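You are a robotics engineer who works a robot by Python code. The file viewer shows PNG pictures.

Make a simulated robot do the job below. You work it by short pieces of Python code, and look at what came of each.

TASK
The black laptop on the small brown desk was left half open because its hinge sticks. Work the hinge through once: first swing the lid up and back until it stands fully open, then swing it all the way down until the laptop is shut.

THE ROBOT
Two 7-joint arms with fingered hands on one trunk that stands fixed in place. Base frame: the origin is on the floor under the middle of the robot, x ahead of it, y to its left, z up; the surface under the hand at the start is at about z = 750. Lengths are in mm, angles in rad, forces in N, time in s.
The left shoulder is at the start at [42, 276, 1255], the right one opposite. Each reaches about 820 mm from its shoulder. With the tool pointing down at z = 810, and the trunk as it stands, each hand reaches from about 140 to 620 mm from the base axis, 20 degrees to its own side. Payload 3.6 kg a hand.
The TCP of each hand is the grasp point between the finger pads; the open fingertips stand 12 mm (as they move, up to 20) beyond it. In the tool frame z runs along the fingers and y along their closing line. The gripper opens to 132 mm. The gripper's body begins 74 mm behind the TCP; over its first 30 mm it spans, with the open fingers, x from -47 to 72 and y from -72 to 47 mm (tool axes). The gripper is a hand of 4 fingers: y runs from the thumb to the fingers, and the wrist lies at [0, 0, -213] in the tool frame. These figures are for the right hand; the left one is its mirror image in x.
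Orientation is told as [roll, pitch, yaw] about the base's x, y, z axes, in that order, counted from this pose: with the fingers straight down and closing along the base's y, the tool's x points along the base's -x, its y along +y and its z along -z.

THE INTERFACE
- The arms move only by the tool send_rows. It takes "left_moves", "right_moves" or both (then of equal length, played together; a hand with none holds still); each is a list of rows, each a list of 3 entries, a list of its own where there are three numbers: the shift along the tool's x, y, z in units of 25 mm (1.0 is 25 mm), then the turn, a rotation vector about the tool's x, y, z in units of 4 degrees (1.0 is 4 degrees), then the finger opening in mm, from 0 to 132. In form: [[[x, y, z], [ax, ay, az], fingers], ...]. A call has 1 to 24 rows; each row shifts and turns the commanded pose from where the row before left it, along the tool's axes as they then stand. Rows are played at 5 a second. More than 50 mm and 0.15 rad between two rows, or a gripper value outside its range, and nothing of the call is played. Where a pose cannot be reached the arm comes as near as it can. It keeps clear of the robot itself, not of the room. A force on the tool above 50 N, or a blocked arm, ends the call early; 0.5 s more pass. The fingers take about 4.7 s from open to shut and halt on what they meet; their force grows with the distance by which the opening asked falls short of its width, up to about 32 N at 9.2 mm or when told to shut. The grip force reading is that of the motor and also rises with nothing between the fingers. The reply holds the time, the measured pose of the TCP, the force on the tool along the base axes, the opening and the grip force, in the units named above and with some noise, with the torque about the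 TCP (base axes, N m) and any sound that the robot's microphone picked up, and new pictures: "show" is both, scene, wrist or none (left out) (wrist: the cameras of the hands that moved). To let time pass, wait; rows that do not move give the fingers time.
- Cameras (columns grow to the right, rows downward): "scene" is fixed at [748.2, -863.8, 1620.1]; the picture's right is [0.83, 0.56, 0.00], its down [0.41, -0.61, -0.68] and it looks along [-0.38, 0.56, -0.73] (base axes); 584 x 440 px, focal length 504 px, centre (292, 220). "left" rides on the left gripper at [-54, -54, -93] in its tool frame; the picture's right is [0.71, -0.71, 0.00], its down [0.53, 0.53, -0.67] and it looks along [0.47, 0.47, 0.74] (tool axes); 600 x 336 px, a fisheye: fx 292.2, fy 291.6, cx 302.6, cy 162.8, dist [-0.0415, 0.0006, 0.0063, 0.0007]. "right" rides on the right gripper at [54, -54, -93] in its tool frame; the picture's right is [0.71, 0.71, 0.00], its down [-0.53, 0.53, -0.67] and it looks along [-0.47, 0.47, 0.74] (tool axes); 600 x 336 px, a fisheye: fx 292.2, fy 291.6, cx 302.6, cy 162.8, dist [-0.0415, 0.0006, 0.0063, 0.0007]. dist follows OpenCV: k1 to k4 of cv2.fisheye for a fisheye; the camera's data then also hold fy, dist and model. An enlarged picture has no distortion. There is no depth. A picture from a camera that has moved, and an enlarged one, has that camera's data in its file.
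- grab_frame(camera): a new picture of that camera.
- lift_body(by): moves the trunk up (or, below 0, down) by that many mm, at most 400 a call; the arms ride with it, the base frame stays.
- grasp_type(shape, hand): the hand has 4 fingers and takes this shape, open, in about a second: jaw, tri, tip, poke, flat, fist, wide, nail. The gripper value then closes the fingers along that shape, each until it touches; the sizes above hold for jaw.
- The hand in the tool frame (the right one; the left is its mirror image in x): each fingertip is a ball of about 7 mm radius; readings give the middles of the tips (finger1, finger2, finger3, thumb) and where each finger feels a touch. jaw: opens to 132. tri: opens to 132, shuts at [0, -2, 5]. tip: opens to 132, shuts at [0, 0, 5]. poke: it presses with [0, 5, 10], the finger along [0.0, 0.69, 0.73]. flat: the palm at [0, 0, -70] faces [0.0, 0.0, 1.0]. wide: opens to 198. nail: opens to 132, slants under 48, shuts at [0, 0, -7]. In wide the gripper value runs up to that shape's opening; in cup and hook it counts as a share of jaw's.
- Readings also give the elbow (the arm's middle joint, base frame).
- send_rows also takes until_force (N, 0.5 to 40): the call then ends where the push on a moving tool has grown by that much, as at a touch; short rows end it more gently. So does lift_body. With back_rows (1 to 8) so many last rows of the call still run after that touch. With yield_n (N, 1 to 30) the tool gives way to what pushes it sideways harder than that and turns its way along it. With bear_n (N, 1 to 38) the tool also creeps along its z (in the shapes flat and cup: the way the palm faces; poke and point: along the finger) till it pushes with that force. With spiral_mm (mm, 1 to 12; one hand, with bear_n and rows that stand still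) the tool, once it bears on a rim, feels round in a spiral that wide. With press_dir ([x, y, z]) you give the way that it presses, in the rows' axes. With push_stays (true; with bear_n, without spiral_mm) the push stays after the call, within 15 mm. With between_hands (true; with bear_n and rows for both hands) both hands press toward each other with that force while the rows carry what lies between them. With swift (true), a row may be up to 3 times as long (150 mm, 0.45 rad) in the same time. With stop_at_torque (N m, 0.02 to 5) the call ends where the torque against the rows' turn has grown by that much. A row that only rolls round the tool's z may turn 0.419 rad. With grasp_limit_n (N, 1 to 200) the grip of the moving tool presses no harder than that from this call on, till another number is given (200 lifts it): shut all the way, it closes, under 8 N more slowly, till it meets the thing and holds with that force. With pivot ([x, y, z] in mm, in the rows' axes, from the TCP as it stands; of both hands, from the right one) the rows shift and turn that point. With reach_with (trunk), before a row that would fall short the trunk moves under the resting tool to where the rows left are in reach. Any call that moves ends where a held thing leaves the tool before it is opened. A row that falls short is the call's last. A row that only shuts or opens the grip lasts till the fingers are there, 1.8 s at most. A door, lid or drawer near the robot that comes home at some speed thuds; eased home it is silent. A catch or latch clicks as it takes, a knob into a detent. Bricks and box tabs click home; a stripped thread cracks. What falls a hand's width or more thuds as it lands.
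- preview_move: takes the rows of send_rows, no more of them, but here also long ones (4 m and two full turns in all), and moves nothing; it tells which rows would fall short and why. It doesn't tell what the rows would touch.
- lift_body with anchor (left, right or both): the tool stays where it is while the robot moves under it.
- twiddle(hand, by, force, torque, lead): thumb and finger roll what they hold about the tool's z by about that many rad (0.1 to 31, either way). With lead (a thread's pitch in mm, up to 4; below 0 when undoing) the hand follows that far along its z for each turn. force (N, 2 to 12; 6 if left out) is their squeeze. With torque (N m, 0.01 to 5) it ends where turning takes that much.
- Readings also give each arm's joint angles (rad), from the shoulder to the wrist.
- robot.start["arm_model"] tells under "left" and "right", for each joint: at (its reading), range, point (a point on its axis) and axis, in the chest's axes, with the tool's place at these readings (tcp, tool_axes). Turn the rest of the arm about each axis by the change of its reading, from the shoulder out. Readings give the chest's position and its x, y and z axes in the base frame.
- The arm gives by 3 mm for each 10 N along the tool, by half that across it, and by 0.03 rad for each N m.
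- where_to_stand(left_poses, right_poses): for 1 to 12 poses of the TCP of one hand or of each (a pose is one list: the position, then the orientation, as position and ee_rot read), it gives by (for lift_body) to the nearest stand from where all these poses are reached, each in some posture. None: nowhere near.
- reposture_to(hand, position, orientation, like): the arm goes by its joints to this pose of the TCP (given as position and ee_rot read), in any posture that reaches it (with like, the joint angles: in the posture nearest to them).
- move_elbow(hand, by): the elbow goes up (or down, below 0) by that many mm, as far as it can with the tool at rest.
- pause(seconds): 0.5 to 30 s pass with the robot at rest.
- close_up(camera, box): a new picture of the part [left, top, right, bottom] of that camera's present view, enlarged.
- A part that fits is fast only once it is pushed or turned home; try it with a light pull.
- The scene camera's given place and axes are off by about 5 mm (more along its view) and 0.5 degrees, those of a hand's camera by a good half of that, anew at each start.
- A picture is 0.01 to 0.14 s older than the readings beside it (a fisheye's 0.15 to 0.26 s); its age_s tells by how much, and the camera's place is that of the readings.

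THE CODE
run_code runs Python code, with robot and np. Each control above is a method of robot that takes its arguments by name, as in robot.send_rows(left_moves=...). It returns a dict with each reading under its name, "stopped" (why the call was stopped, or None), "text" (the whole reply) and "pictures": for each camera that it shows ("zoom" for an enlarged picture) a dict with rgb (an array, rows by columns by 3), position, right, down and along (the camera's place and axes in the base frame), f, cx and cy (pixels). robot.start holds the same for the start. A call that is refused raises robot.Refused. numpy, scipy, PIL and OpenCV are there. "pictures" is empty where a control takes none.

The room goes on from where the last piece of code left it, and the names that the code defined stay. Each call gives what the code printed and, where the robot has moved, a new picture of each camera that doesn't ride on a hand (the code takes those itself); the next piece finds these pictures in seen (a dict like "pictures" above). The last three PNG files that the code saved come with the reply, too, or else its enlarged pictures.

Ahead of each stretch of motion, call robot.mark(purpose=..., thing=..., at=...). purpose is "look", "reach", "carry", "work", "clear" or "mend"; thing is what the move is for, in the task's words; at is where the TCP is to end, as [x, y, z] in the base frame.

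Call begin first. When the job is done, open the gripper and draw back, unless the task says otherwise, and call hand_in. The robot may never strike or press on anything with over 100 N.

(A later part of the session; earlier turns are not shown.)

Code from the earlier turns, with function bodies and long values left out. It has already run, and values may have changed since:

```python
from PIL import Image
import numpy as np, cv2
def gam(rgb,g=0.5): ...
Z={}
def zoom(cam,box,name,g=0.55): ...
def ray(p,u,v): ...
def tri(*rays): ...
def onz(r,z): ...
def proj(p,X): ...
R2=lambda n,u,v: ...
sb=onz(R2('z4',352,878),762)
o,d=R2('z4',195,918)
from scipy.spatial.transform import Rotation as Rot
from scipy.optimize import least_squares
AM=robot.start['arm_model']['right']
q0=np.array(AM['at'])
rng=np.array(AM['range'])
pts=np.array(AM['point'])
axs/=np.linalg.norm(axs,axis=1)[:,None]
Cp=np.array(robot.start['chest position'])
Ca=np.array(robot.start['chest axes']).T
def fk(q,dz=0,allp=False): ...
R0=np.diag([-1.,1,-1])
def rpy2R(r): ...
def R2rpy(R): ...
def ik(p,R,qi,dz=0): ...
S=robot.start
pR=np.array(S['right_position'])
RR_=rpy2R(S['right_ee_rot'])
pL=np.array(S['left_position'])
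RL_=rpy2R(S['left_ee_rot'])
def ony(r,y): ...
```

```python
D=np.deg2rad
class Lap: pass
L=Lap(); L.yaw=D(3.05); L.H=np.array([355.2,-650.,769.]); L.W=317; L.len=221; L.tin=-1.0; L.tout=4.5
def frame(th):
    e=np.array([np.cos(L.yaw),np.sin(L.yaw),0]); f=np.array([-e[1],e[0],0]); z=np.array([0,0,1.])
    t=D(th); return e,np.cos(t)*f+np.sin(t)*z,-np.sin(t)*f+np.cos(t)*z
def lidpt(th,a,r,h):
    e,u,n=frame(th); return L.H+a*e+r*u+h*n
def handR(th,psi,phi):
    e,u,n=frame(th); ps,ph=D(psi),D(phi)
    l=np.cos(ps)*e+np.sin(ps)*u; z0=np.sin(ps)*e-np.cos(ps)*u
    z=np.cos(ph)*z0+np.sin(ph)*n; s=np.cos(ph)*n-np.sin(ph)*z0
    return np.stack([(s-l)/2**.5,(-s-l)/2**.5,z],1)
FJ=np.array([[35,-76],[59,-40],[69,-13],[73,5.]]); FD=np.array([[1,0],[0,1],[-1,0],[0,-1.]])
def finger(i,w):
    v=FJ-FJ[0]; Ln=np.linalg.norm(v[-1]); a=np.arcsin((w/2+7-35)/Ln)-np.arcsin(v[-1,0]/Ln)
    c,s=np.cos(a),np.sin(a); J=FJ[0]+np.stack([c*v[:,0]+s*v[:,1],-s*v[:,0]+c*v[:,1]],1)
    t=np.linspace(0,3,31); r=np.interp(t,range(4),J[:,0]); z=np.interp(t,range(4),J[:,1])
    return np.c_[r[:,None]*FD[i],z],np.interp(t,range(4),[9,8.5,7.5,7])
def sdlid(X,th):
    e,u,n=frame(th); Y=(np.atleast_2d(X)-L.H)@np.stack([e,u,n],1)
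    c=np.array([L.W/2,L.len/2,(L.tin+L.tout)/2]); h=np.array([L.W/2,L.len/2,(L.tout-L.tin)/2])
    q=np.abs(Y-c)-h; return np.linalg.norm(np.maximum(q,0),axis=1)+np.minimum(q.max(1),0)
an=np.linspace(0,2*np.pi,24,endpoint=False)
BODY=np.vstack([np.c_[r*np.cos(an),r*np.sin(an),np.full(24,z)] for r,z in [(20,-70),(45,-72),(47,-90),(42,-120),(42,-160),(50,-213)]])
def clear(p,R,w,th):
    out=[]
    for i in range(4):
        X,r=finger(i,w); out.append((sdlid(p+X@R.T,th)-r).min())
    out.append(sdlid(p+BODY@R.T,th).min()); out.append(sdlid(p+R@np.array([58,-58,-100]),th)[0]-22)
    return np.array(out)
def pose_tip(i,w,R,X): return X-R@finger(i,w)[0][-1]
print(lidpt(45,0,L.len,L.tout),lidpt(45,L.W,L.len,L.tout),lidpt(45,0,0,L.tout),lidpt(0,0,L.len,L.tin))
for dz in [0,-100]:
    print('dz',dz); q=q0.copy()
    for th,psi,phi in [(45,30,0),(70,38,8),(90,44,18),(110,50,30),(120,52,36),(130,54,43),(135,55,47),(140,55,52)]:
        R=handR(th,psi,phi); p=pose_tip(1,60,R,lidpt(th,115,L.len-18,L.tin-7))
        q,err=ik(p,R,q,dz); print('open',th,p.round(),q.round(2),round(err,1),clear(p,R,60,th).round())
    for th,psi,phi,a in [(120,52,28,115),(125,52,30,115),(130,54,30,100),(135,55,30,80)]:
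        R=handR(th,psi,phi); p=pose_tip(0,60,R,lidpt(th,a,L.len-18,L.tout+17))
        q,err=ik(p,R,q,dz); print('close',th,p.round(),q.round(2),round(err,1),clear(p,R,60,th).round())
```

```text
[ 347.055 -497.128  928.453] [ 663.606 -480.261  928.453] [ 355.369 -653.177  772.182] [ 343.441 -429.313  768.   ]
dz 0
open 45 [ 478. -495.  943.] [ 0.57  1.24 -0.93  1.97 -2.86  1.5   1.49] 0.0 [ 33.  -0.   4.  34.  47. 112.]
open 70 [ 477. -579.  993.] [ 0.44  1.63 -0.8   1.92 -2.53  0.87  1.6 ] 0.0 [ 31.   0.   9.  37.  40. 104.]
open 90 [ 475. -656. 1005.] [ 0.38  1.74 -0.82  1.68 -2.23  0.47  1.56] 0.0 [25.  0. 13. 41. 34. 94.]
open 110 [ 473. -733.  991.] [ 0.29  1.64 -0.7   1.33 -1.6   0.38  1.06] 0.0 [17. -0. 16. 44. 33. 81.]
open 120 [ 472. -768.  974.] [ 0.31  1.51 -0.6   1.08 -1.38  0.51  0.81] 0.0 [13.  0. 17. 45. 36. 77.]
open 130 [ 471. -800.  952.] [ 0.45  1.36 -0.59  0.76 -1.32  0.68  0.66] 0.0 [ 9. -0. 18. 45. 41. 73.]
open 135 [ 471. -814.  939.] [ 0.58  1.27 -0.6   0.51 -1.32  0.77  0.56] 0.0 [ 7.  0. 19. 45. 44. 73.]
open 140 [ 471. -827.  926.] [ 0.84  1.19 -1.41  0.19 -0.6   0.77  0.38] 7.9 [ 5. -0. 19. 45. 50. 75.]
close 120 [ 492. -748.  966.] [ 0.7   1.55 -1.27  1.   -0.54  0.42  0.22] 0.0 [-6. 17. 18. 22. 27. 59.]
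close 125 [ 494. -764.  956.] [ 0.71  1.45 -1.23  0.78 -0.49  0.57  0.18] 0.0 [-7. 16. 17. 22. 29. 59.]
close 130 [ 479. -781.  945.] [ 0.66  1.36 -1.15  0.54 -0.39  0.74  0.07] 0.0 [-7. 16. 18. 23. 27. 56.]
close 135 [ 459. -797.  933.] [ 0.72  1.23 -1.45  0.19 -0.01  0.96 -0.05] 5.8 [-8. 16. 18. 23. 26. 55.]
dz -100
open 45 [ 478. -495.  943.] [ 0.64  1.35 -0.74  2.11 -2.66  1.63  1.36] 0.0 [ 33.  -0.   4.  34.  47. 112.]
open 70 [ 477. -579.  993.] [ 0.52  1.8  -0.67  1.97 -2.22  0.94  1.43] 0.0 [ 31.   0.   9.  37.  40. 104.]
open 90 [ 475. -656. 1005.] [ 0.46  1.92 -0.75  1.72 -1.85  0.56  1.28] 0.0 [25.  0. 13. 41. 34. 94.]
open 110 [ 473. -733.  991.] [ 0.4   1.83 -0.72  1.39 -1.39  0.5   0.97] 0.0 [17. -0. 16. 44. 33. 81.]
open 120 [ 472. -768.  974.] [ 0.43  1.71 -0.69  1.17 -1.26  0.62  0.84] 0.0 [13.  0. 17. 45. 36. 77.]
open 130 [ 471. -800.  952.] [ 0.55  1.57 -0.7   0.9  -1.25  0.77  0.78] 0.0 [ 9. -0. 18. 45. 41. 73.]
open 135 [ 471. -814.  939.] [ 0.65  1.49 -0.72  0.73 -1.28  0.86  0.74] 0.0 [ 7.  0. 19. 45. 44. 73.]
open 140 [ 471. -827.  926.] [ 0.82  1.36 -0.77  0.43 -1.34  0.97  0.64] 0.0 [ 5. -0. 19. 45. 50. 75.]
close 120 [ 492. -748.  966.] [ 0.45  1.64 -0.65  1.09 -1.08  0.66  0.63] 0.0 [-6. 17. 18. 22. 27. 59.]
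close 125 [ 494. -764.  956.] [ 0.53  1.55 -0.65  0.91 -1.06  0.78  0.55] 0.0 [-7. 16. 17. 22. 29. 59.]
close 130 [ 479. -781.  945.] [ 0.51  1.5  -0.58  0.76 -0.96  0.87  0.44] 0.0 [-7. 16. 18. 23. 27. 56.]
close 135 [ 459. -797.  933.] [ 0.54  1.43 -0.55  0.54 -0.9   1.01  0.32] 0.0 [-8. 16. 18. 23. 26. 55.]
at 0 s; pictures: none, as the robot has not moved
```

```python
from scipy.spatial.transform import Slerp
def rows_from(p,R,poses):
    rows=[]
    for pp,RR,w in poses:
        sh=R.T@(pp-p); rv=Rot.from_matrix(R.T@RR).as_rotvec()
        rows.append([(sh/25).tolist(),(rv/D(4)).tolist(),float(w)]); p,R=pp,RR
    return rows
def sched(th): return np.interp(th,[45,90,130,140],[40,46,54,55]),np.interp(th,[45,90,110,130,140],[-5,17,29,43,52])
A=120; W=60; RC=L.len-18
def openpose(th,gap=0):
    R=handR(th,*sched(th)); return pose_tip(1,W,R,lidpt(th,A,RC,L.tin-7-gap)),R,W
pe,Re,_=openpose(45,gap=10)
e,u,n=frame(45)
cp,cR=pR.copy(),RR_.copy()
B=[cp,cp+np.array([70,45,-25]),pe+85*u-5*n,pe]
sl=Slerp([0,1],Rot.from_matrix([cR,Re]))
N=18; poses=[]; q=q0.copy()
ss=lambda t:(lambda t:t*t*(3-2*t))(np.clip(t,0,1))
for k in range(1,N+1):
    t=ss(k/N); p=(1-t)**3*B[0]+3*t*(1-t)**2*B[1]+3*t*t*(1-t)*B[2]+t**3*B[3]
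    R=sl(ss(k/15)).as_matrix(); w=max(W,132-6*k); poses.append((p,R,w))
    q,err=ik(p,R,q); print(k,p.round(),w,clear(p,R,min(132,w+12),45).round(),q.round(2),round(err,1))
rows=rows_from(cp,cR,poses)
print(max(np.linalg.norm(r[0])*25 for r in rows),max(np.linalg.norm(r[1])*D(4) for r in rows))
print(robot.preview_move(right_moves=rows+rows_from(pe,Re,[openpose(t) for t in [60,75,90,105,120,130]]))['text'])
```

```text
1 [ 337. -485. 1110.] 126 [188. 189. 170. 181. 252. 272.] [ 0.28  1.74 -0.1   1.98 -1.35  1.65  2.02] 0.0
2 [ 343. -482. 1108.] 120 [183. 186. 170. 180. 251. 269.] [ 0.34  1.71 -0.14  2.   -1.41  1.68  2.02] 0.0
3 [ 351. -477. 1104.] 114 [173. 179. 167. 176. 247. 264.] [ 0.42  1.65 -0.19  2.03 -1.49  1.72  2.02] 0.0
4 [ 362. -471. 1099.] 108 [160. 169. 162. 171. 241. 257.] [ 0.5   1.6  -0.26  2.07 -1.59  1.75  2.  ] 0.0
5 [ 375. -464. 1090.] 102 [147. 158. 157. 165. 232. 249.] [ 0.56  1.54 -0.32  2.11 -1.71  1.77  1.96] 0.0
6 [ 389. -458. 1080.] 96 [132. 144. 149. 156. 219. 239.] [ 0.6   1.49 -0.4   2.14 -1.84  1.78  1.91] 0.0
7 [ 404. -453. 1067.] 90 [119. 129. 140. 146. 204. 228.] [ 0.63  1.44 -0.47  2.17 -1.99  1.77  1.85] 0.0
8 [ 418. -449. 1052.] 84 [105. 111. 129. 134. 186. 214.] [ 0.64  1.4  -0.55  2.2  -2.14  1.75  1.79] 0.0
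9 [ 433. -447. 1036.] 78 [ 90.  93. 116. 121. 166. 200.] [ 0.63  1.37 -0.63  2.21 -2.3   1.7   1.72] 0.0
10 [ 445. -447. 1019.] 72 [ 75.  75. 102. 106. 145. 184.] [ 0.61  1.34 -0.7   2.21 -2.45  1.64  1.66] 0.0
11 [ 456. -449. 1002.] 66 [ 60.  56.  87.  91. 124. 168.] [ 0.59  1.33 -0.77  2.19 -2.59  1.57  1.6 ] 0.0
12 [ 465. -454.  986.] 60 [ 46.  40.  72.  75. 103. 151.] [ 0.56  1.32 -0.82  2.17 -2.72  1.49  1.56] 0.0
13 [ 471. -460.  972.] 60 [ 35.  25.  58.  62.  83. 137.] [ 0.53  1.32 -0.86  2.14 -2.82  1.41  1.54] 0.0
14 [ 475. -468.  960.] 60 [ 29.  16.  46.  50.  66. 124.] [ 0.68  1.38 -1.1   2.11 -2.86  1.32  1.65] 0.0
15 [ 478. -475.  950.] 60 [ 27.  14.  36.  41.  53. 114.] [ 1.72  1.19 -2.51  2.06 -2.86  1.1   2.37] 1.0
16 [ 479. -482.  943.] 60 [ 27.  14.  28.  34.  43. 107.] [ 1.71  1.18 -2.53  2.03 -2.86  1.08  2.38] 3.1
17 [ 480. -487.  939.] 60 [ 27.  13.  23.  31.  37. 103.] [ 1.69  1.19 -2.51  2.01 -2.86  1.07  2.37] 4.5
18 [ 480. -488.  937.] 60 [ 27.  12.  21.  30.  35. 101.] [ 1.68  1.19 -2.5   2.01 -2.86  1.06  2.36] 5.1
21.53239286892916 0.14499988245685663
right hand would fall short: row 17, 18, 19 (row 17: joint 3, 5 at its end (1 is at the shoulder); short by 8.0 mm and 0.017 rad; another posture of the arm reaches the last pose; with reach_with the robot looks for a place from which the rows are in reach)
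right fingertips at the last pose, as now bent (base frame): [[422.0, -819.0, 908.0], [474.0, -733.0, 925.0], [536.0, -783.0, 988.0], [485.0, -870.0, 972.0]]
at 0 s; pictures: scene
```

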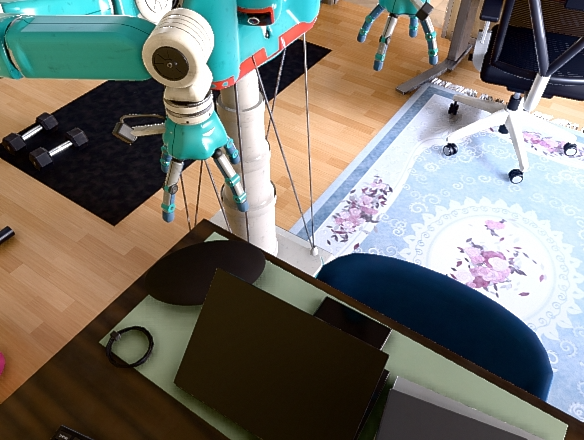

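```python
def approach(dz,psi0,phi0,N=18,verbose=False):
    R_=handR(45,psi0,phi0); pe=pose_tip(1,W,R_,lidpt(45,A,RC,L.tin-17))
    cp=pR+[0,0,dz]; B=[cp,cp+np.array([70,45,-25 if dz==0 else 5]),pe+75*u-5*n,pe]
    sl=Slerp([0,1],Rot.from_matrix([RR_,R_])); q=q0.copy(); mc=1e9; poses=[]
    for k in range(1,N+1):
        t=ss(k/N); p=(1-t)**3*B[0]+3*t*(1-t)**2*B[1]+3*t*t*(1-t)*B[2]+t**3*B[3]
        R=sl(ss(k/(N-3))).as_matrix(); w=max(W,132-6*k); poses.append((p,R,w))
        q,err=ik(p,R,q,dz); mc=min(mc,clear(p,R,min(132,w+12),45).min())
    pc=pose_tip(1,W,R_,lidpt(45,A,RC,L.tin-7))
    print(dz,psi0,phi0,q.round(2),round(err,1),round(mc,1),clear(pc,R_,W,45).round(1))
    return poses
for dz in [0,-100]:
    for ps,ph in [(20,-10),(20,-5),(30,-10),(30,-5),(35,-8),(10,-5)]:
        approach(dz,ps,ph)
```

```text
0 20 -10 [ 0.68  1.21 -0.92  1.82 -2.54  1.48  1.37] 0.0 11.2 [ 32.   -1.5  -0.   32.   55.3 116.1]
0 20 -5 [ 0.72  1.19 -0.99  1.83 -2.62  1.55  1.44] 0.0 13.3 [ 32.6  -0.   -0.   32.6  55.7 115.3]
0 30 -10 [ 0.56  1.28 -0.87  1.93 -2.67  1.33  1.4 ] 0.0 10.6 [ 32.   -1.9   3.8  32.   47.1 114.6]
0 30 -5 [ 0.6   1.26 -0.95  1.95 -2.77  1.41  1.48] 0.0 12.9 [ 32.6  -0.    3.8  32.9  46.9 113.1]
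0 35 -8 [ 0.51  1.3  -0.87  1.98 -2.79  1.28  1.46] 0.0 11.1 [ 32.3  -1.2   6.9  32.8  42.1 112.4]
0 10 -5 [ 0.81  1.11 -1.03  1.68 -2.5   1.66  1.41] 0.0 13.6 [ 32.6  -0.   -0.   32.6  62.3 115.5]
-100 20 -10 [ 0.79  1.32 -0.8   1.93 -2.36  1.63  1.29] 0.0 11.2 [ 32.   -1.5  -0.   32.   55.3 116.1]
-100 20 -5 [ 0.83  1.31 -0.88  1.95 -2.44  1.69  1.35] 0.0 13.3 [ 32.6  -0.   -0.   32.6  55.7 115.3]
-100 30 -10 [ 0.66  1.41 -0.73  2.05 -2.45  1.46  1.31] 0.0 10.6 [ 32.   -1.9   3.8  32.   47.1 114.6]
-100 30 -5 [ 0.7   1.39 -0.81  2.08 -2.55  1.53  1.38] 0.0 12.9 [ 32.6  -0.    3.8  32.9  46.9 113.1]
-100 35 -8 [ 0.6   1.45 -0.73  2.11 -2.55  1.39  1.35] 0.0 11.1 [ 32.3  -1.2   6.9  32.8  42.1 112.4]
-100 10 -5 [ 0.97  1.24 -1.    1.8  -2.33  1.79  1.35] 0.0 13.6 [ 32.6  -0.   -0.   32.6  62.3 115.5]
at 0 s; pictures: none, as the robot has not moved
```

```python
def sched(th): return np.interp(th,[45,90,130,140],[22,41,54,55]),np.interp(th,[45,90,110,130,140],[-6,17,29,43,52])
poses=approach(0,22,-6)
rows=rows_from(pR,RR_,poses)
pv=robot.preview_move(right_moves=rows+rows_from(poses[-1][0],poses[-1][1],[openpose(t) for t in [60,75,90,105,120,130]]))['text']; print(pv)
def show(r):
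    print(r['text'])
def save(p,name,g=0.6,s=2):
    im=Image.fromarray(gam(p['rgb'],g)); im.resize((im.width*s,im.height*s),Image.LANCZOS).save(name+'.png')
if 'short' not in pv.split('\n')[0] or 'no row' in pv:
    robot.mark(purpose='reach',thing='lid of the black laptop',at=poses[-1][0].round().tolist())
    r=robot.send_rows(right_moves=rows,show='wrist'); show(r); cp,cR,_=poses[-1]; print(cp,R2rpy(cR))
    save(robot.grab_frame(camera='right')['pictures']['right'],'r1')
    zoom('scene',[150,240,416,440],'s1')
```

```text
0 22 -6 [ 0.69  1.21 -0.97  1.86 -2.63  1.51  1.43] 0.0 12.8 [ 32.5  -0.1   0.2  32.5  54.  115.2]
every row is in reach
right fingertips at the last pose, as now bent (base frame): [[422.0, -819.0, 908.0], [474.0, -733.0, 925.0], [536.0, -782.0, 988.0], [485.0, -870.0, 972.0]]
clock: 3.9
left_position: [417.3, -30.4, 1148.4]
left_ee_rot: [0.0, 0.003, -0.001]
left_force: [0.4, -0.3, -0.7]
left_ft_torque: [0.01, 0.03, 0.02]
left_gripper_width: 131.9
left_finger_force: 0.0
left_shape: jaw
left_fingertips: [[-72.8, 0.0, 5.6], [-0.1, 73.0, 4.6], [72.7, -0.1, 5.2], [-0.6, -73.4, 5.6]]
left_joint angles: [1.756, 0.361, -1.175, 1.414, -1.401, 1.7, -0.141]
left_elbow: [348.8, 248.6, 1315.1]
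right_position: [489.3, -492.0, 933.2]
right_ee_rot: [-0.723, 0.267, 0.916]
right_force: [-0.9, -0.5, -0.5]
right_ft_torque: [-0.01, 0.0, 0.02]
right_gripper_width: 59.2
right_finger_force: 0.1
right_shape: jaw
right_fingertips: [[36.2, 0.2, 4.1], [-0.2, 35.5, 4.7], [-36.3, -0.4, 4.0], [-0.3, -36.4, 5.1]]
right_joint angles: [0.742, 1.22, -1.051, 1.848, -2.618, 1.484, 1.473]
right_elbow: [188.4, -545.8, 1163.9]
right joints allow a turn about the tool's z of: [1.745, -5.061]
trunk travel left (down, up): [-508.0, 167.0]
chest position: [3.7, 0.1, 1238.6]
chest axes: [[1.0, 0.0, -0.0097], [0.0, 1.0, 0.0001], [0.0097, -0.0001, 1.0]]
[ 487.251 -491.966  933.113] [-0.72   0.265  0.916]
s1 (440, 584, 3) {'position': array([ 748.2, -863.8, 1620.1]), 'right': array([0.829, 0.56 , 0.   ]), 'down': array([ 0.41 , -0.607, -0.681]), 'along': array([-0.381,  0.564, -0.733]), 'f': 1106.3, 'cx': 311.8, 'cy': -43.0, 'age_s': 0.105}
at 4 s; pictures: scene, r1.png, s1.png
```

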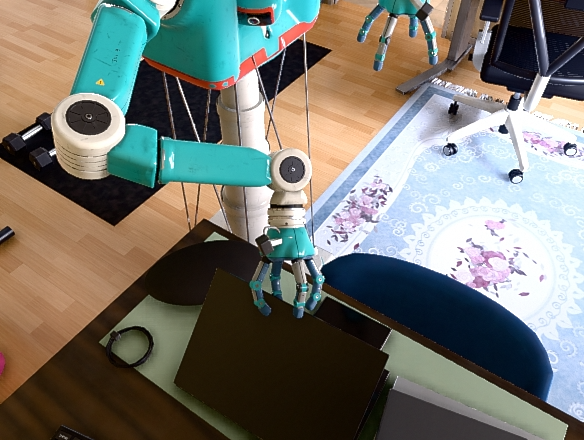

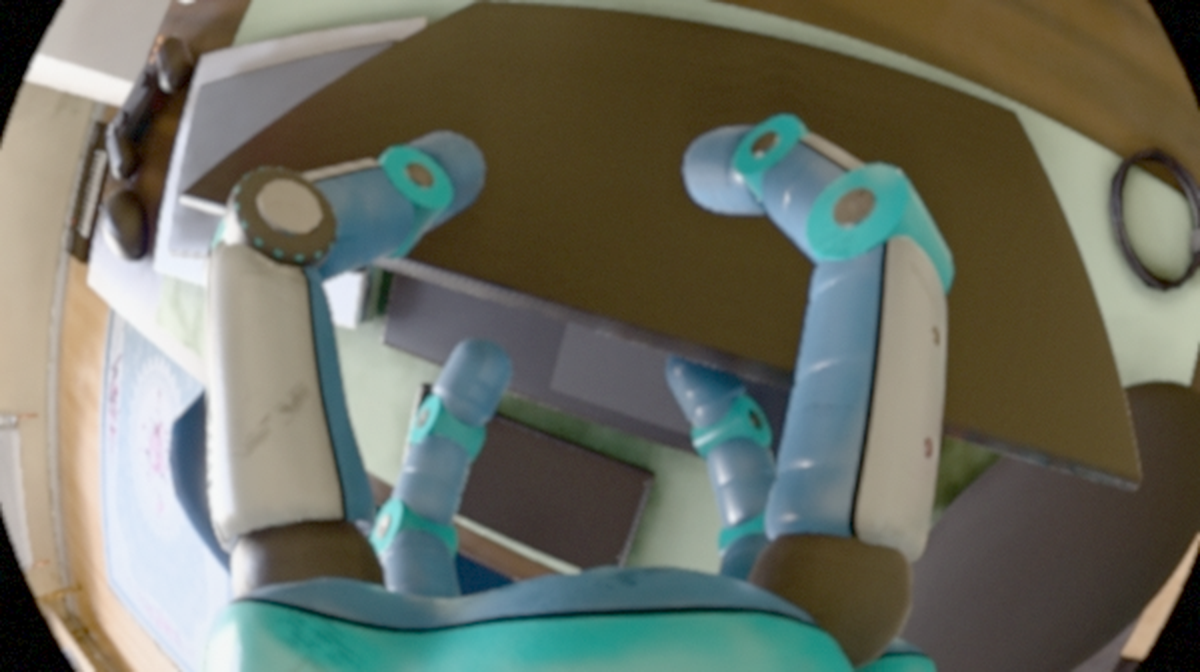

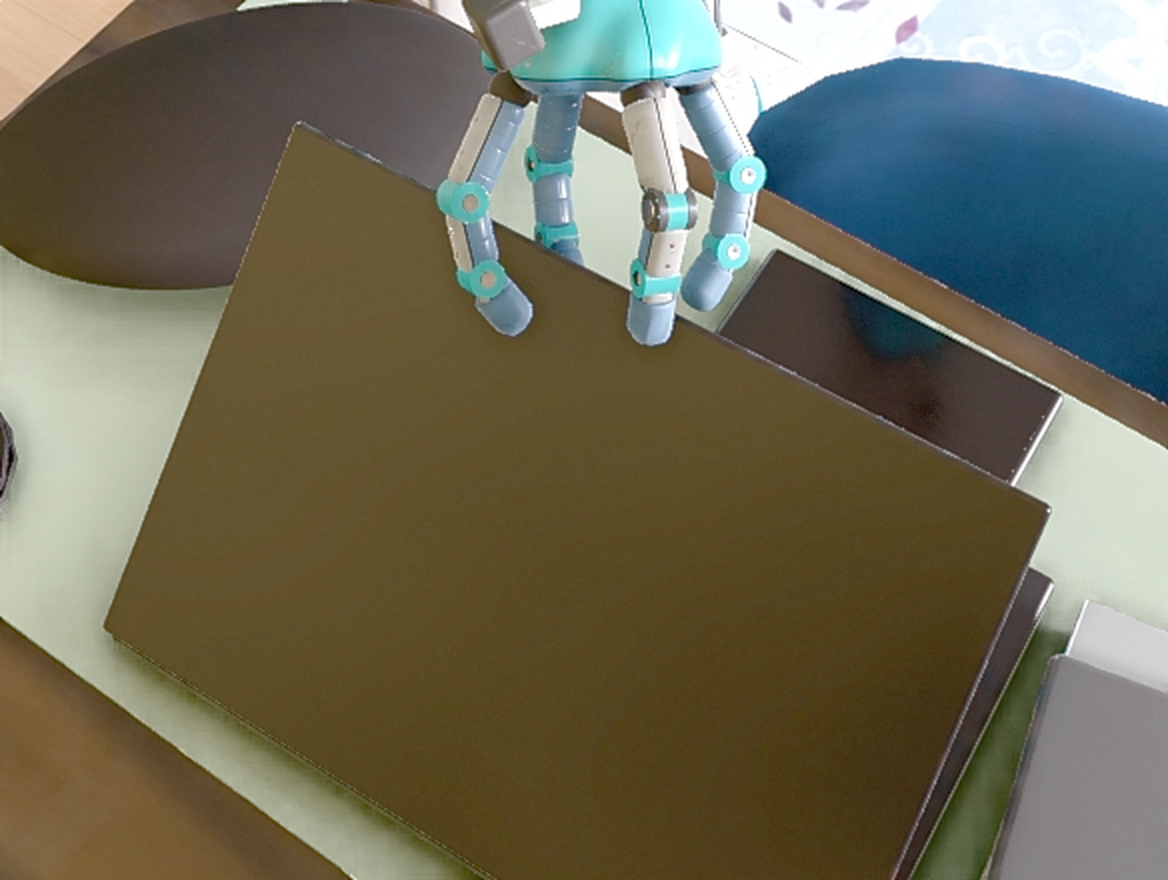

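```python
from functools import lru_cache
from scipy.optimize import fsolve
@lru_cache(None)
def fj(w):
    def J(x):
        a=np.array([x[0],x[0]-x[1],x[0]-1.67*x[1]]); l=np.array([43,28,19.])
        return np.vstack([[35,-76],np.array([35,-76])+np.cumsum(np.c_[l*np.sin(a),l*np.cos(a)],0)])
    s=least_squares(lambda x:J(x)[-1]-[w/2+6.3,4.5],[0.5,0.6],bounds=([-1,0],[2,2])); return J(s.x)
def finger(i,w):
    J=fj(round(float(w),1)); t=np.linspace(0,3,31); r=np.interp(t,range(4),J[:,0]); z=np.interp(t,range(4),J[:,1])
    return np.c_[r[:,None]*FD[i],z],np.interp(t,range(4),[9,8.5,7.5,7])
print(fj(60.),fj(132.))
pr=robot.grab_frame(camera='right')['pictures']['right']; Z['r1']=pr
print('hinge near',tri(R2('z5',283,386),R2('z4',869,572),R2('r1',1016,110)))
print('top near',tri(R2('z1',297,126),R2('z3',722,388),R2('r1',1141,478)))
print('top far',tri(R2('z2',550,208),R2('r1',183,195)))
print('base front far',tri(R2('z2',557,338),R2('z3',445,855),R2('r1',385,343)))
print(2*proj(pr,[lidpt(45,a,r_,L.tout) for a in (0,L.W) for r_ in (0,L.len)]))
pm=np.array(r['right_position']);Rm=rpy2R(r['right_ee_rot'])
print(clear(pm,Rm,60,45)); e,u,n=frame(45)
print((pm+np.array(r['right_fingertips'])@Rm.T-L.H)@np.stack([e,u,n],1))
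for th in [45,50,60,75,90,105,120,130]:
    p,R,w=openpose(th); print(th,p.round(),clear(p,R,w,th).round(1))
```

```text
[[ 35.    -76.   ]
 [ 54.352 -37.601]
 [ 48.246 -10.275]
 [ 36.3     4.5  ]] [[ 35.    -76.   ]
 [ 59.244 -40.486]
 [ 68.842 -14.183]
 [ 72.3     4.5  ]]
hinge near (array([ 355.096, -651.238,  770.41 ]), [2.6, 1.3, 1.4])
top near (array([ 346.602, -496.007,  926.084]), [1.7, 0.5, 1.4])
top far (array([ 663.653, -477.96 ,  923.246]), [0.2, 0.2])
base front far (array([ 659.68 , -415.309,  760.499]), [0.4, 1.4, 1.6])
[[1019.383  104.935]
 [1151.03   476.517]
 [ 476.22    -6.42 ]
 [ 174.181  187.659]]
[ 23.213   8.36   11.141  23.499  52.575 107.607]
[[121.005 206.804  34.543]
 [119.949 211.251 -15.96 ]
 [166.857 231.054 -16.115]
 [169.278 225.312  34.426]]
45 [ 491. -504.  933.] [ 31.6  -0.    0.1  31.6  45.5 108.9]
50 [ 491. -517.  946.] [ 31.7   0.    0.6  31.7  44.1 108.2]
60 [ 490. -548.  968.] [ 31.8  -0.    2.5  32.6  41.2 106. ]
75 [ 489. -601.  990.] [ 31.2  -0.    6.2  35.2  36.3 100.8]
90 [ 487. -658.  998.] [29.6 -0.  10.2 38.5 30.6 92.9]
105 [ 486. -716.  990.] [23.6  0.  13.1 41.2 29.3 83.9]
120 [ 483. -769.  967.] [14.3 -0.  15.9 43.1 30.4 74.3]
130 [ 482. -801.  945.] [ 7.8 -0.  17.6 43.7 33.5 68.9]
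at 4 s; pictures: none, as the robot has not moved
```

```python
L.H=np.array([355.2,-649.5,767.5]); L.len=220; RC=L.len-17
def brief(r):
    print('stopped',r['stopped'])
    print('\n'.join(l for l in r['text'].split('\n') if not l.startswith(('left','chest','trunk'))))
poses=[openpose(44.5,5),openpose(45,0)]+[openpose(t) for t in np.linspace(46.3,62,13)]
robot.mark(purpose='work',thing='lid of the black laptop: swing it up and back',at=poses[-1][0].round().tolist())
r=robot.send_rows(right_moves=rows_from(cp,cR,poses),until_force=12); brief(r); cp,cR,_=poses[-1]; print(cp,R2rpy(cR))
def look(tag,box=[150,240,416,440]):
    pr=robot.grab_frame(camera='right')['pictures']['right']; Z['r'+tag]=pr; save(pr,'r'+tag)
    zoom('scene',box,'s'+tag)
look('2')
```

```text
stopped None
clock: 7.6
right_position: [490.9, -554.5, 972.1]
right_ee_rot: [-0.725, 0.048, 0.932]
right_force: [-0.2, 2.8, -2.3]
right_ft_torque: [0.05, -0.07, -0.02]
right_gripper_width: 58.7
right_finger_force: 0.0
right_shape: jaw
right_fingertips: [[36.2, 0.2, 4.1], [0.8, 36.7, 5.8], [-36.3, 0.4, 5.8], [-0.3, -36.4, 5.1]]
right_touch: [-, [4.3, 33.4, 5.9], [-30.5, -1.0, 10.3], -]
right_joint angles: [0.627, 1.471, -0.918, 1.852, -2.468, 1.117, 1.457]
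right_elbow: [132.1, -578.9, 1214.8]
right joints allow a turn about the tool's z of: [2.269, -4.712]
[ 489.946 -554.07   970.363] [-0.724  0.053  0.937]
s2 (440, 584, 3) {'position': array([ 748.2, -863.8, 1620.1]), 'right': array([0.829, 0.56 , 0.   ]), 'down': array([ 0.41 , -0.607, -0.681]), 'along': array([-0.381,  0.564, -0.733]), 'f': 1106.3, 'cx': 311.8, 'cy': -43.0, 'age_s': 0.064}
at 8 s; pictures: scene, r2.png, s2.png
```

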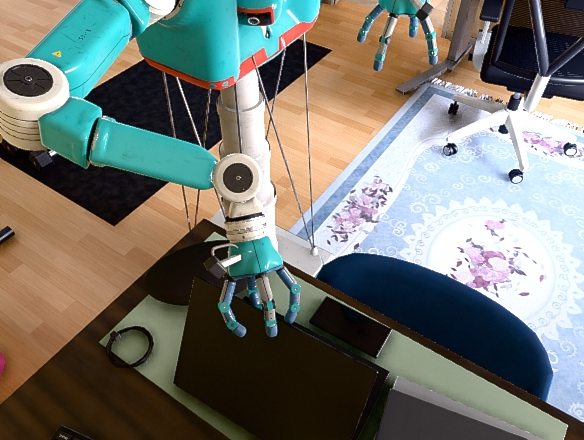

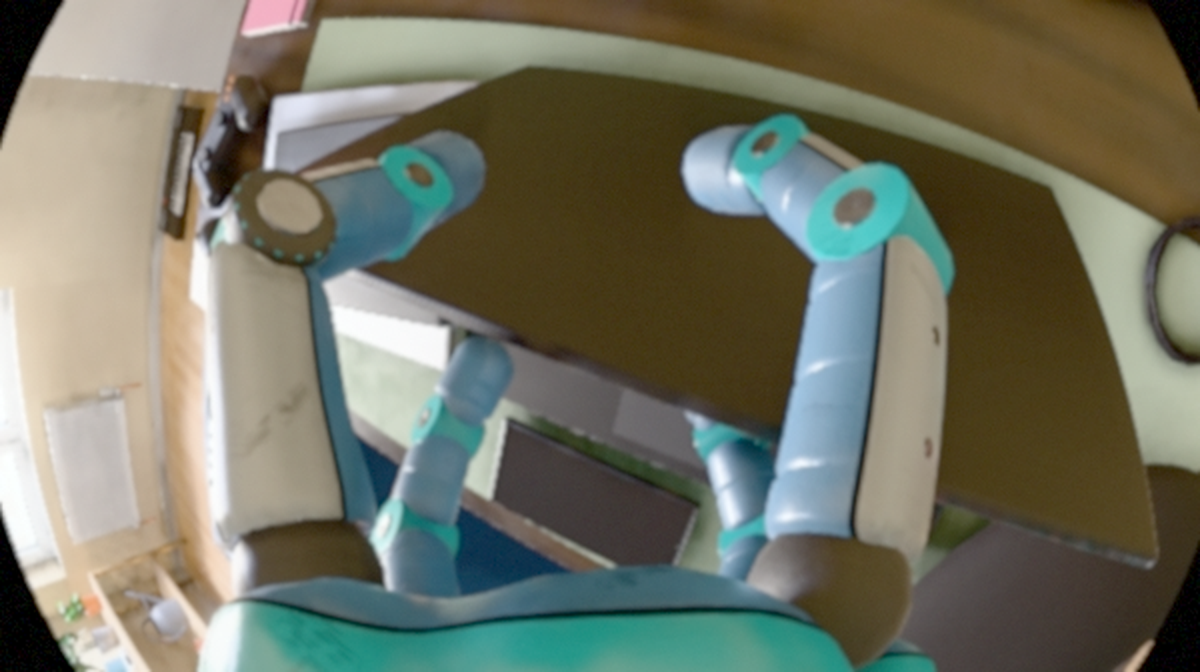

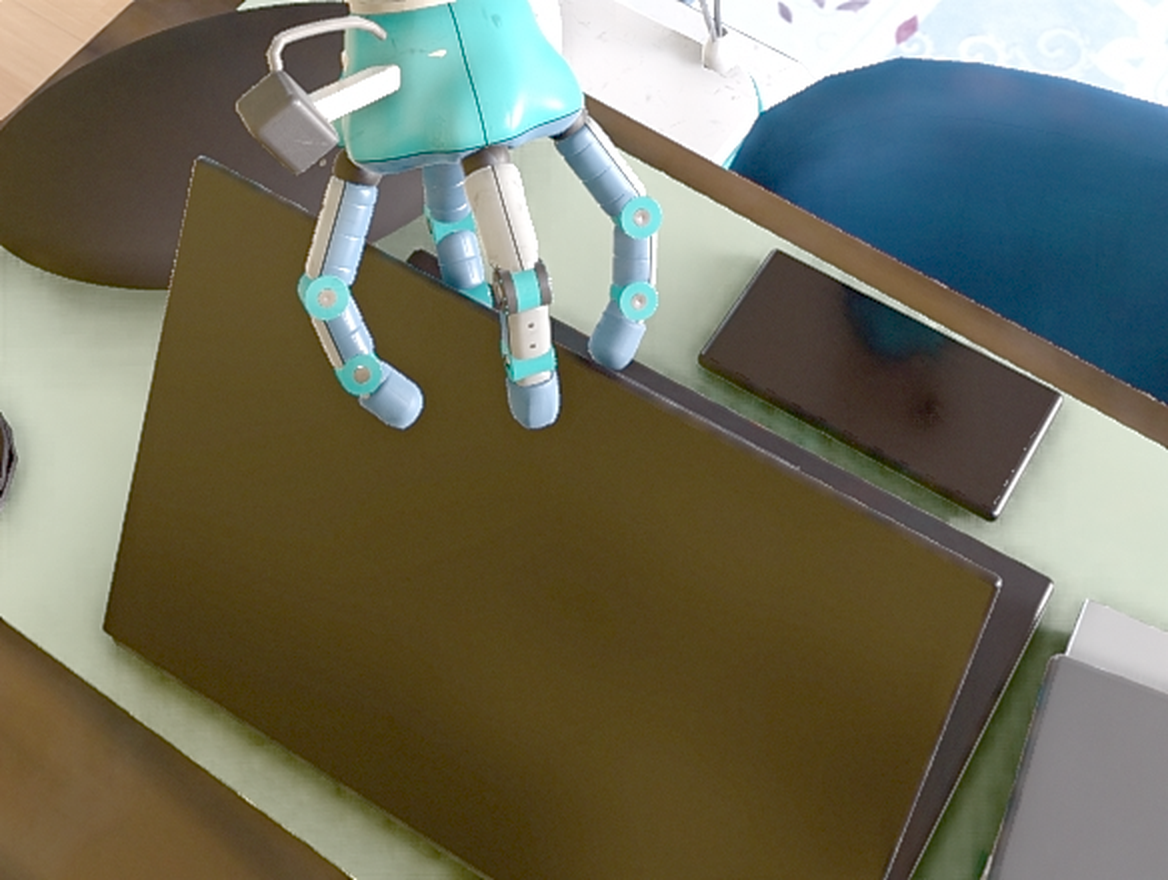

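```python
def onside(ry,a):
    e,_,_=frame(0); o,d=ry; X=o+d*(a-(o-L.H)@e)/(d@e); _,f,z=frame(0); y=(X-L.H)@f; h=(X-L.H)@z
    return X.round(1),round(float(np.hypot(y,h)),1),round(float(np.degrees(np.arctan2(h,y))),1)
print(onside(R2('z1',297,126),0),onside(R2('s2',196,160),0),tri(R2('s2',196,160),R2('r2',1158,556)))
poses=[openpose(t) for t in 62+34*(0.5*np.linspace(0,1,17)[1:]+0.5*ss(np.linspace(0,1,17)[1:]))]
robot.mark(purpose='work',thing='lid of the black laptop: swing it up and back',at=poses[-1][0].round().tolist())
r=robot.send_rows(right_moves=rows_from(cp,cR,poses)); brief(r); cp,cR,_=poses[-1]; print(cp,R2rpy(cR))
look('3',[70,200,400,440])
```

```text
(array([ 347.1, -497.8,  930.4]), 222.7, 47.0) (array([ 350. , -551.6,  970.5]), 225.4, 64.2) (array([ 342.694, -545.809,  958.966]), [0.3, 0.3])
stopped None
clock: 11.3
right_position: [488.0, -679.8, 995.7]
right_ee_rot: [-0.689, -0.376, 0.791]
right_force: [0.5, 2.5, -1.5]
right_ft_torque: [0.04, 0.0, -0.08]
right_gripper_width: 59.5
right_finger_force: 0.1
right_shape: jaw
right_fingertips: [[36.2, 0.2, 4.1], [0.0, 36.2, 4.8], [-37.6, 0.1, 4.7], [-0.3, -36.4, 5.1]]
right_touch: [-, [4.0, 34.4, 8.0], -, -]
right_joint angles: [0.487, 1.677, -0.909, 1.51, -1.944, 0.447, 1.292]
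right_elbow: [83.5, -589.7, 1262.1]
right joints allow a turn about the tool's z of: [1.745, -4.363]
[ 486.825 -680.966  994.912] [-0.689 -0.376  0.793]
s3 (440, 584, 3) {'position': array([ 748.2, -863.8, 1620.1]), 'right': array([0.829, 0.56 , 0.   ]), 'down': array([ 0.41 , -0.607, -0.681]), 'along': array([-0.381,  0.564, -0.733]), 'f': 891.7, 'cx': 392.9, 'cy': 50.7, 'age_s': 0.098}
at 11 s; pictures: scene, r3.png, s3.png
```

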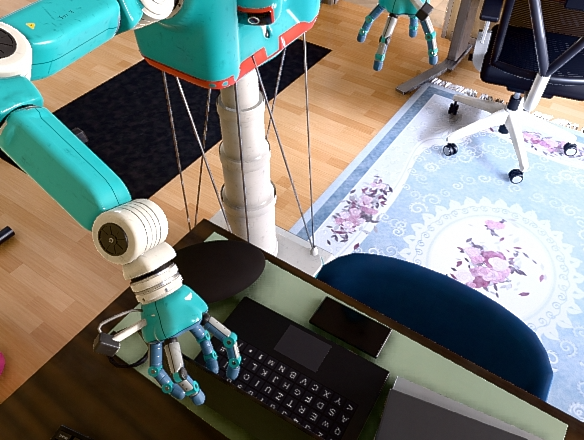

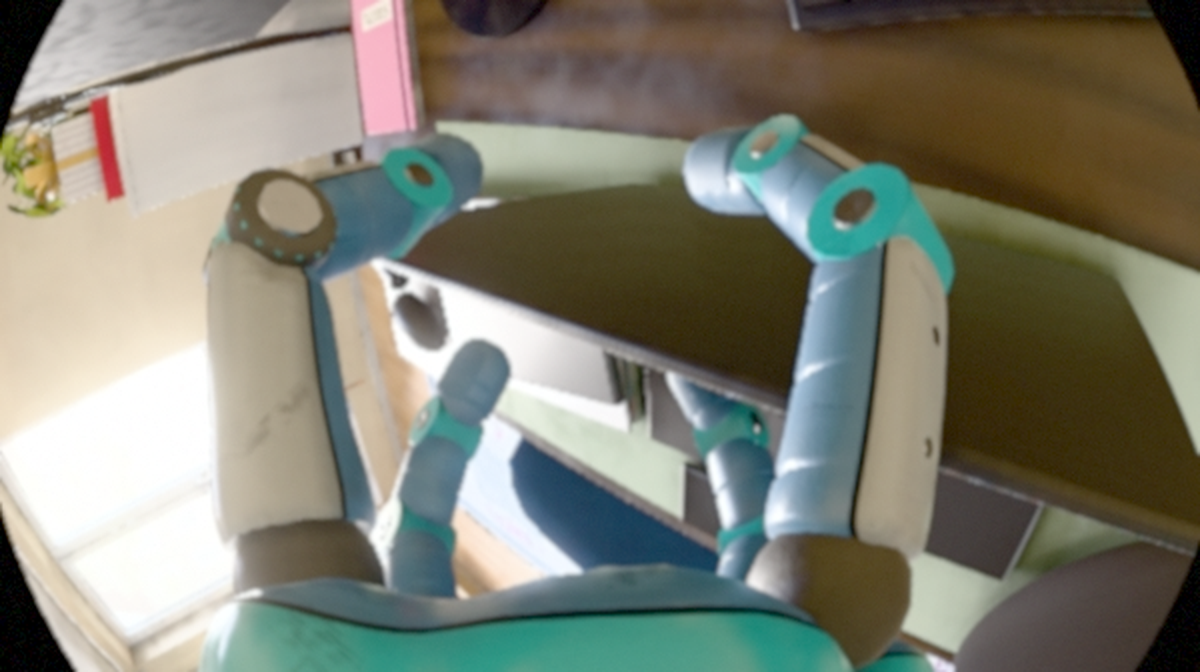

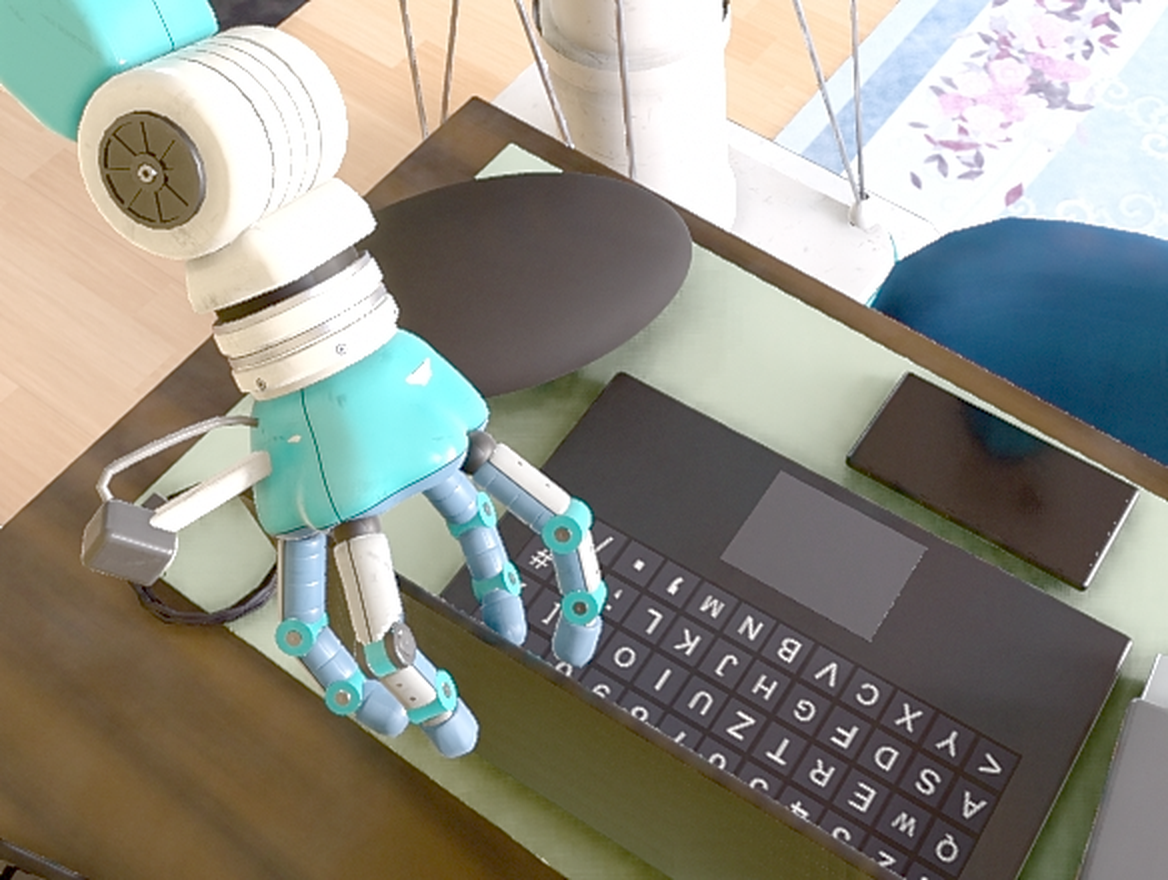

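```python
def edge_tri(na,a1,a2,nb,b1,b2):
    e,f,z=frame(0); out=[]
    for a in (60,180):
        M=[e];b=[e@L.H+a]
        for nm,p1,p2 in ((na,a1,a2),(nb,b1,b2)):
            o,d1=R2(nm,*p1);_,d2=R2(nm,*p2);m=np.cross(d1,d2);m/=np.linalg.norm(m);M.append(m);b.append(m@o)
        X=np.linalg.solve(np.array(M),b); y=(X-L.H)@f;h=(X-L.H)@z
        out.append((X.round(1),round(float(np.hypot(y,h)),1),round(float(np.degrees(np.arctan2(h,y))),1)))
    return out
print(edge_tri('s3',(402,581),(900,878),'r3',(385,261),(1199,541)))
def ref():
    return robot.close_up(camera='scene',box=[225,280,405,415])['pictures']['zoom']
REF=ref()
def baseshift():
    p=ref(); out=[]
    a=cv2.cvtColor(gam(REF['rgb']),cv2.COLOR_RGB2GRAY); b=cv2.cvtColor(gam(p['rgb']),cv2.COLOR_RGB2GRAY)
    for X in ([344.5,-434,762],[660,-416,762]):
        u_,v_=proj(REF,X)[0].round().astype(int); T=a[v_-18:v_+18,u_-18:u_+14]
        x0,y0=max(u_-55,0),max(v_-55,0); m=cv2.matchTemplate(b[y0:v_+55,x0:u_+55],T,cv2.TM_CCOEFF_NORMED); _,s,_,l=cv2.minMaxLoc(m)
        out.append((int(l[0]+x0-(u_-18)),int(l[1]+y0-(v_-18)),round(s,2)))
    return out
RC=L.len-18
poses=[openpose(t) for t in np.linspace(96,114,16)[1:]]
robot.mark(purpose='work',thing='lid of the black laptop: swing it back to its stop',at=poses[-1][0].round().tolist())
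r=robot.send_rows(right_moves=rows_from(cp,cR,poses),until_force=1.6); brief(r); cp,cR,_=poses[-1]; print(cp,R2rpy(cR))
print(baseshift())
look('4',[70,200,400,440])
```

```text
[(array([ 416.5, -672.5,  991.1]), 225.1, 96.7), (array([ 536.3, -665.4,  990.5]), 224.4, 96.5)]
stopped None
clock: 14.8
right_position: [485.3, -747.4, 974.7]
right_ee_rot: [-0.568, -0.536, 0.579]
right_force: [0.7, 1.3, 0.8]
right_ft_torque: [0.05, 0.0, -0.03]
right_gripper_width: 59.6
right_finger_force: 0.1
right_shape: jaw
right_fingertips: [[36.2, 0.2, 4.1], [0.2, 37.0, 4.9], [-37.6, 0.1, 4.7], [-0.3, -36.4, 5.1]]
right_touch: [-, [3.7, 35.8, 12.2], -, -]
right_joint angles: [0.449, 1.555, -0.843, 1.148, -1.363, 0.431, 0.815]
right_elbow: [97.6, -586.8, 1225.9]
right joints allow a turn about the tool's z of: [2.269, -3.84]
[ 484.47  -747.88   975.465] [-0.571 -0.531  0.579]
[(0, 0, 0.99), (0, 0, 1.0)]
s4 (440, 584, 3) {'position': array([ 748.2, -863.8, 1620.1]), 'right': array([0.829, 0.56 , 0.   ]), 'down': array([ 0.41 , -0.607, -0.681]), 'along': array([-0.381,  0.564, -0.733]), 'f': 891.7, 'cx': 392.9, 'cy': 50.7, 'age_s': 0.115}
at 15 s; pictures: scene, r4.png, s4.png
```

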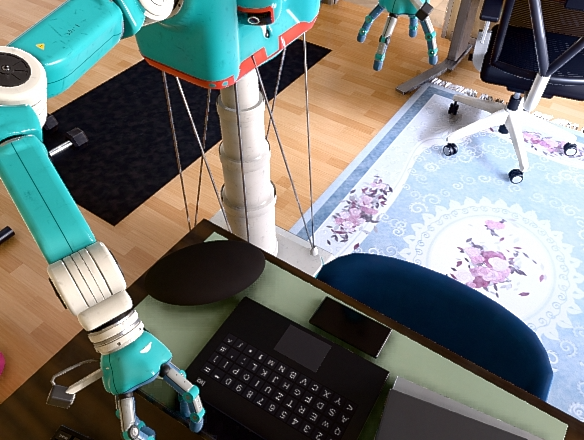

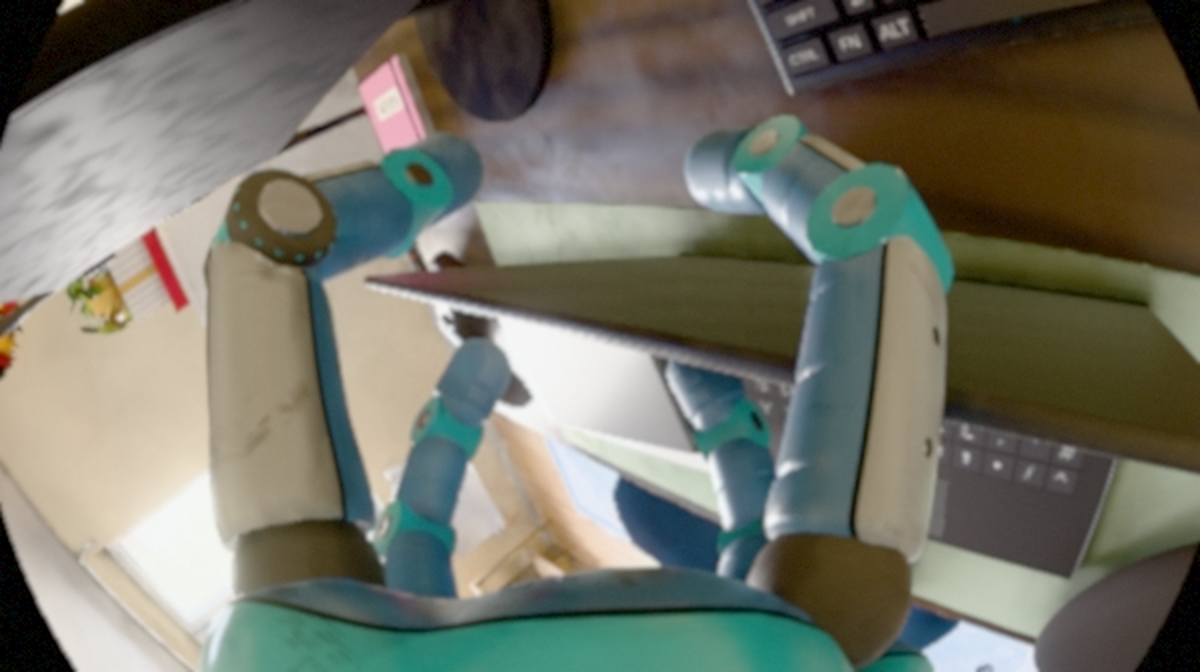

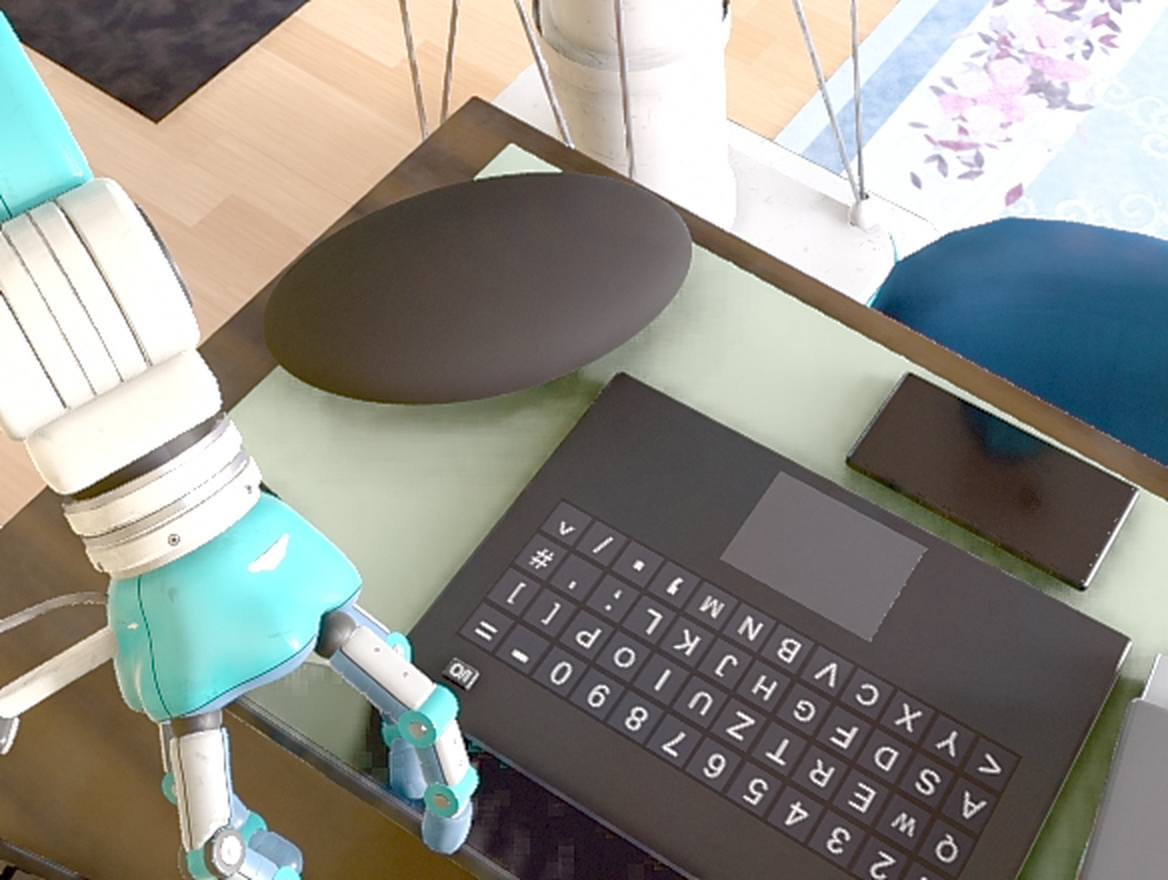

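```python
print(edge_tri('s4',(232,708),(490,878),'r4',(367,281),(1199,462)))
poses=[openpose(t) for t in np.linspace(114,128,13)[1:]]
rows=rows_from(cp,cR,poses)
pv=robot.preview_move(right_moves=rows)['text'];print(pv)
if pv.startswith('every'):
    robot.mark(purpose='work',thing='lid of the black laptop: swing it back to its stop',at=poses[-1][0].round().tolist())
    r=robot.send_rows(right_moves=rows,until_force=1.6); brief(r); cp,cR,_=poses[-1]; print(cp,R2rpy(cR))
    print(baseshift())
    look('5',[70,200,400,440])
```

```text
[(array([ 420.1, -739.8,  971.6]), 224.6, 114.6), (array([ 539.9, -733. ,  971. ]), 223.9, 114.6)]
every row is in reach
right fingertips at the last pose, as now bent (base frame): [[457.0, -805.0, 924.0], [481.0, -760.0, 931.0], [514.0, -785.0, 964.0], [488.0, -830.0, 956.0]]
stopped stopped in row 3 (right hand): the force on the tool changed by as much as was asked; the commanded pose now lies on the row's line, as far along as the tool got
clock: 15.8
right_position: [484.4, -749.9, 974.0]
right_ee_rot: [-0.556, -0.539, 0.556]
right_force: [-0.4, 2.3, 0.5]
right_ft_torque: [0.07, 0.05, 0.01]
right_gripper_width: 59.6
right_finger_force: 0.0
right_shape: jaw
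right_fingertips: [[36.2, 0.2, 4.1], [0.2, 37.0, 4.9], [-37.6, 0.1, 4.7], [-0.3, -36.4, 5.1]]
right_touch: [-, [3.6, 36.8, 11.9], -, -]
right_joint angles: [0.452, 1.548, -0.841, 1.133, -1.354, 0.442, 0.817]
right_elbow: [102.6, -586.7, 1224.1]
right joints allow a turn about the tool's z of: [3.491, -3.84]
stopped in row 3 (right hand): the force on the tool changed by as much as was asked; the commanded pose now lies on the row's line, as far along as the tool got
[ 482.016 -793.966  947.452] [-0.423 -0.584  0.345]
[(0, 0, 0.99), (0, 0, 0.99)]
s5 (440, 584, 3) {'position': array([ 748.2, -863.8, 1620.1]), 'right': array([0.829, 0.56 , 0.   ]), 'down': array([ 0.41 , -0.607, -0.681]), 'along': array([-0.381,  0.564, -0.733]), 'f': 891.7, 'cx': 392.9, 'cy': 50.7, 'age_s': 0.121}
at 16 s; pictures: scene, r5.png, s5.png
```

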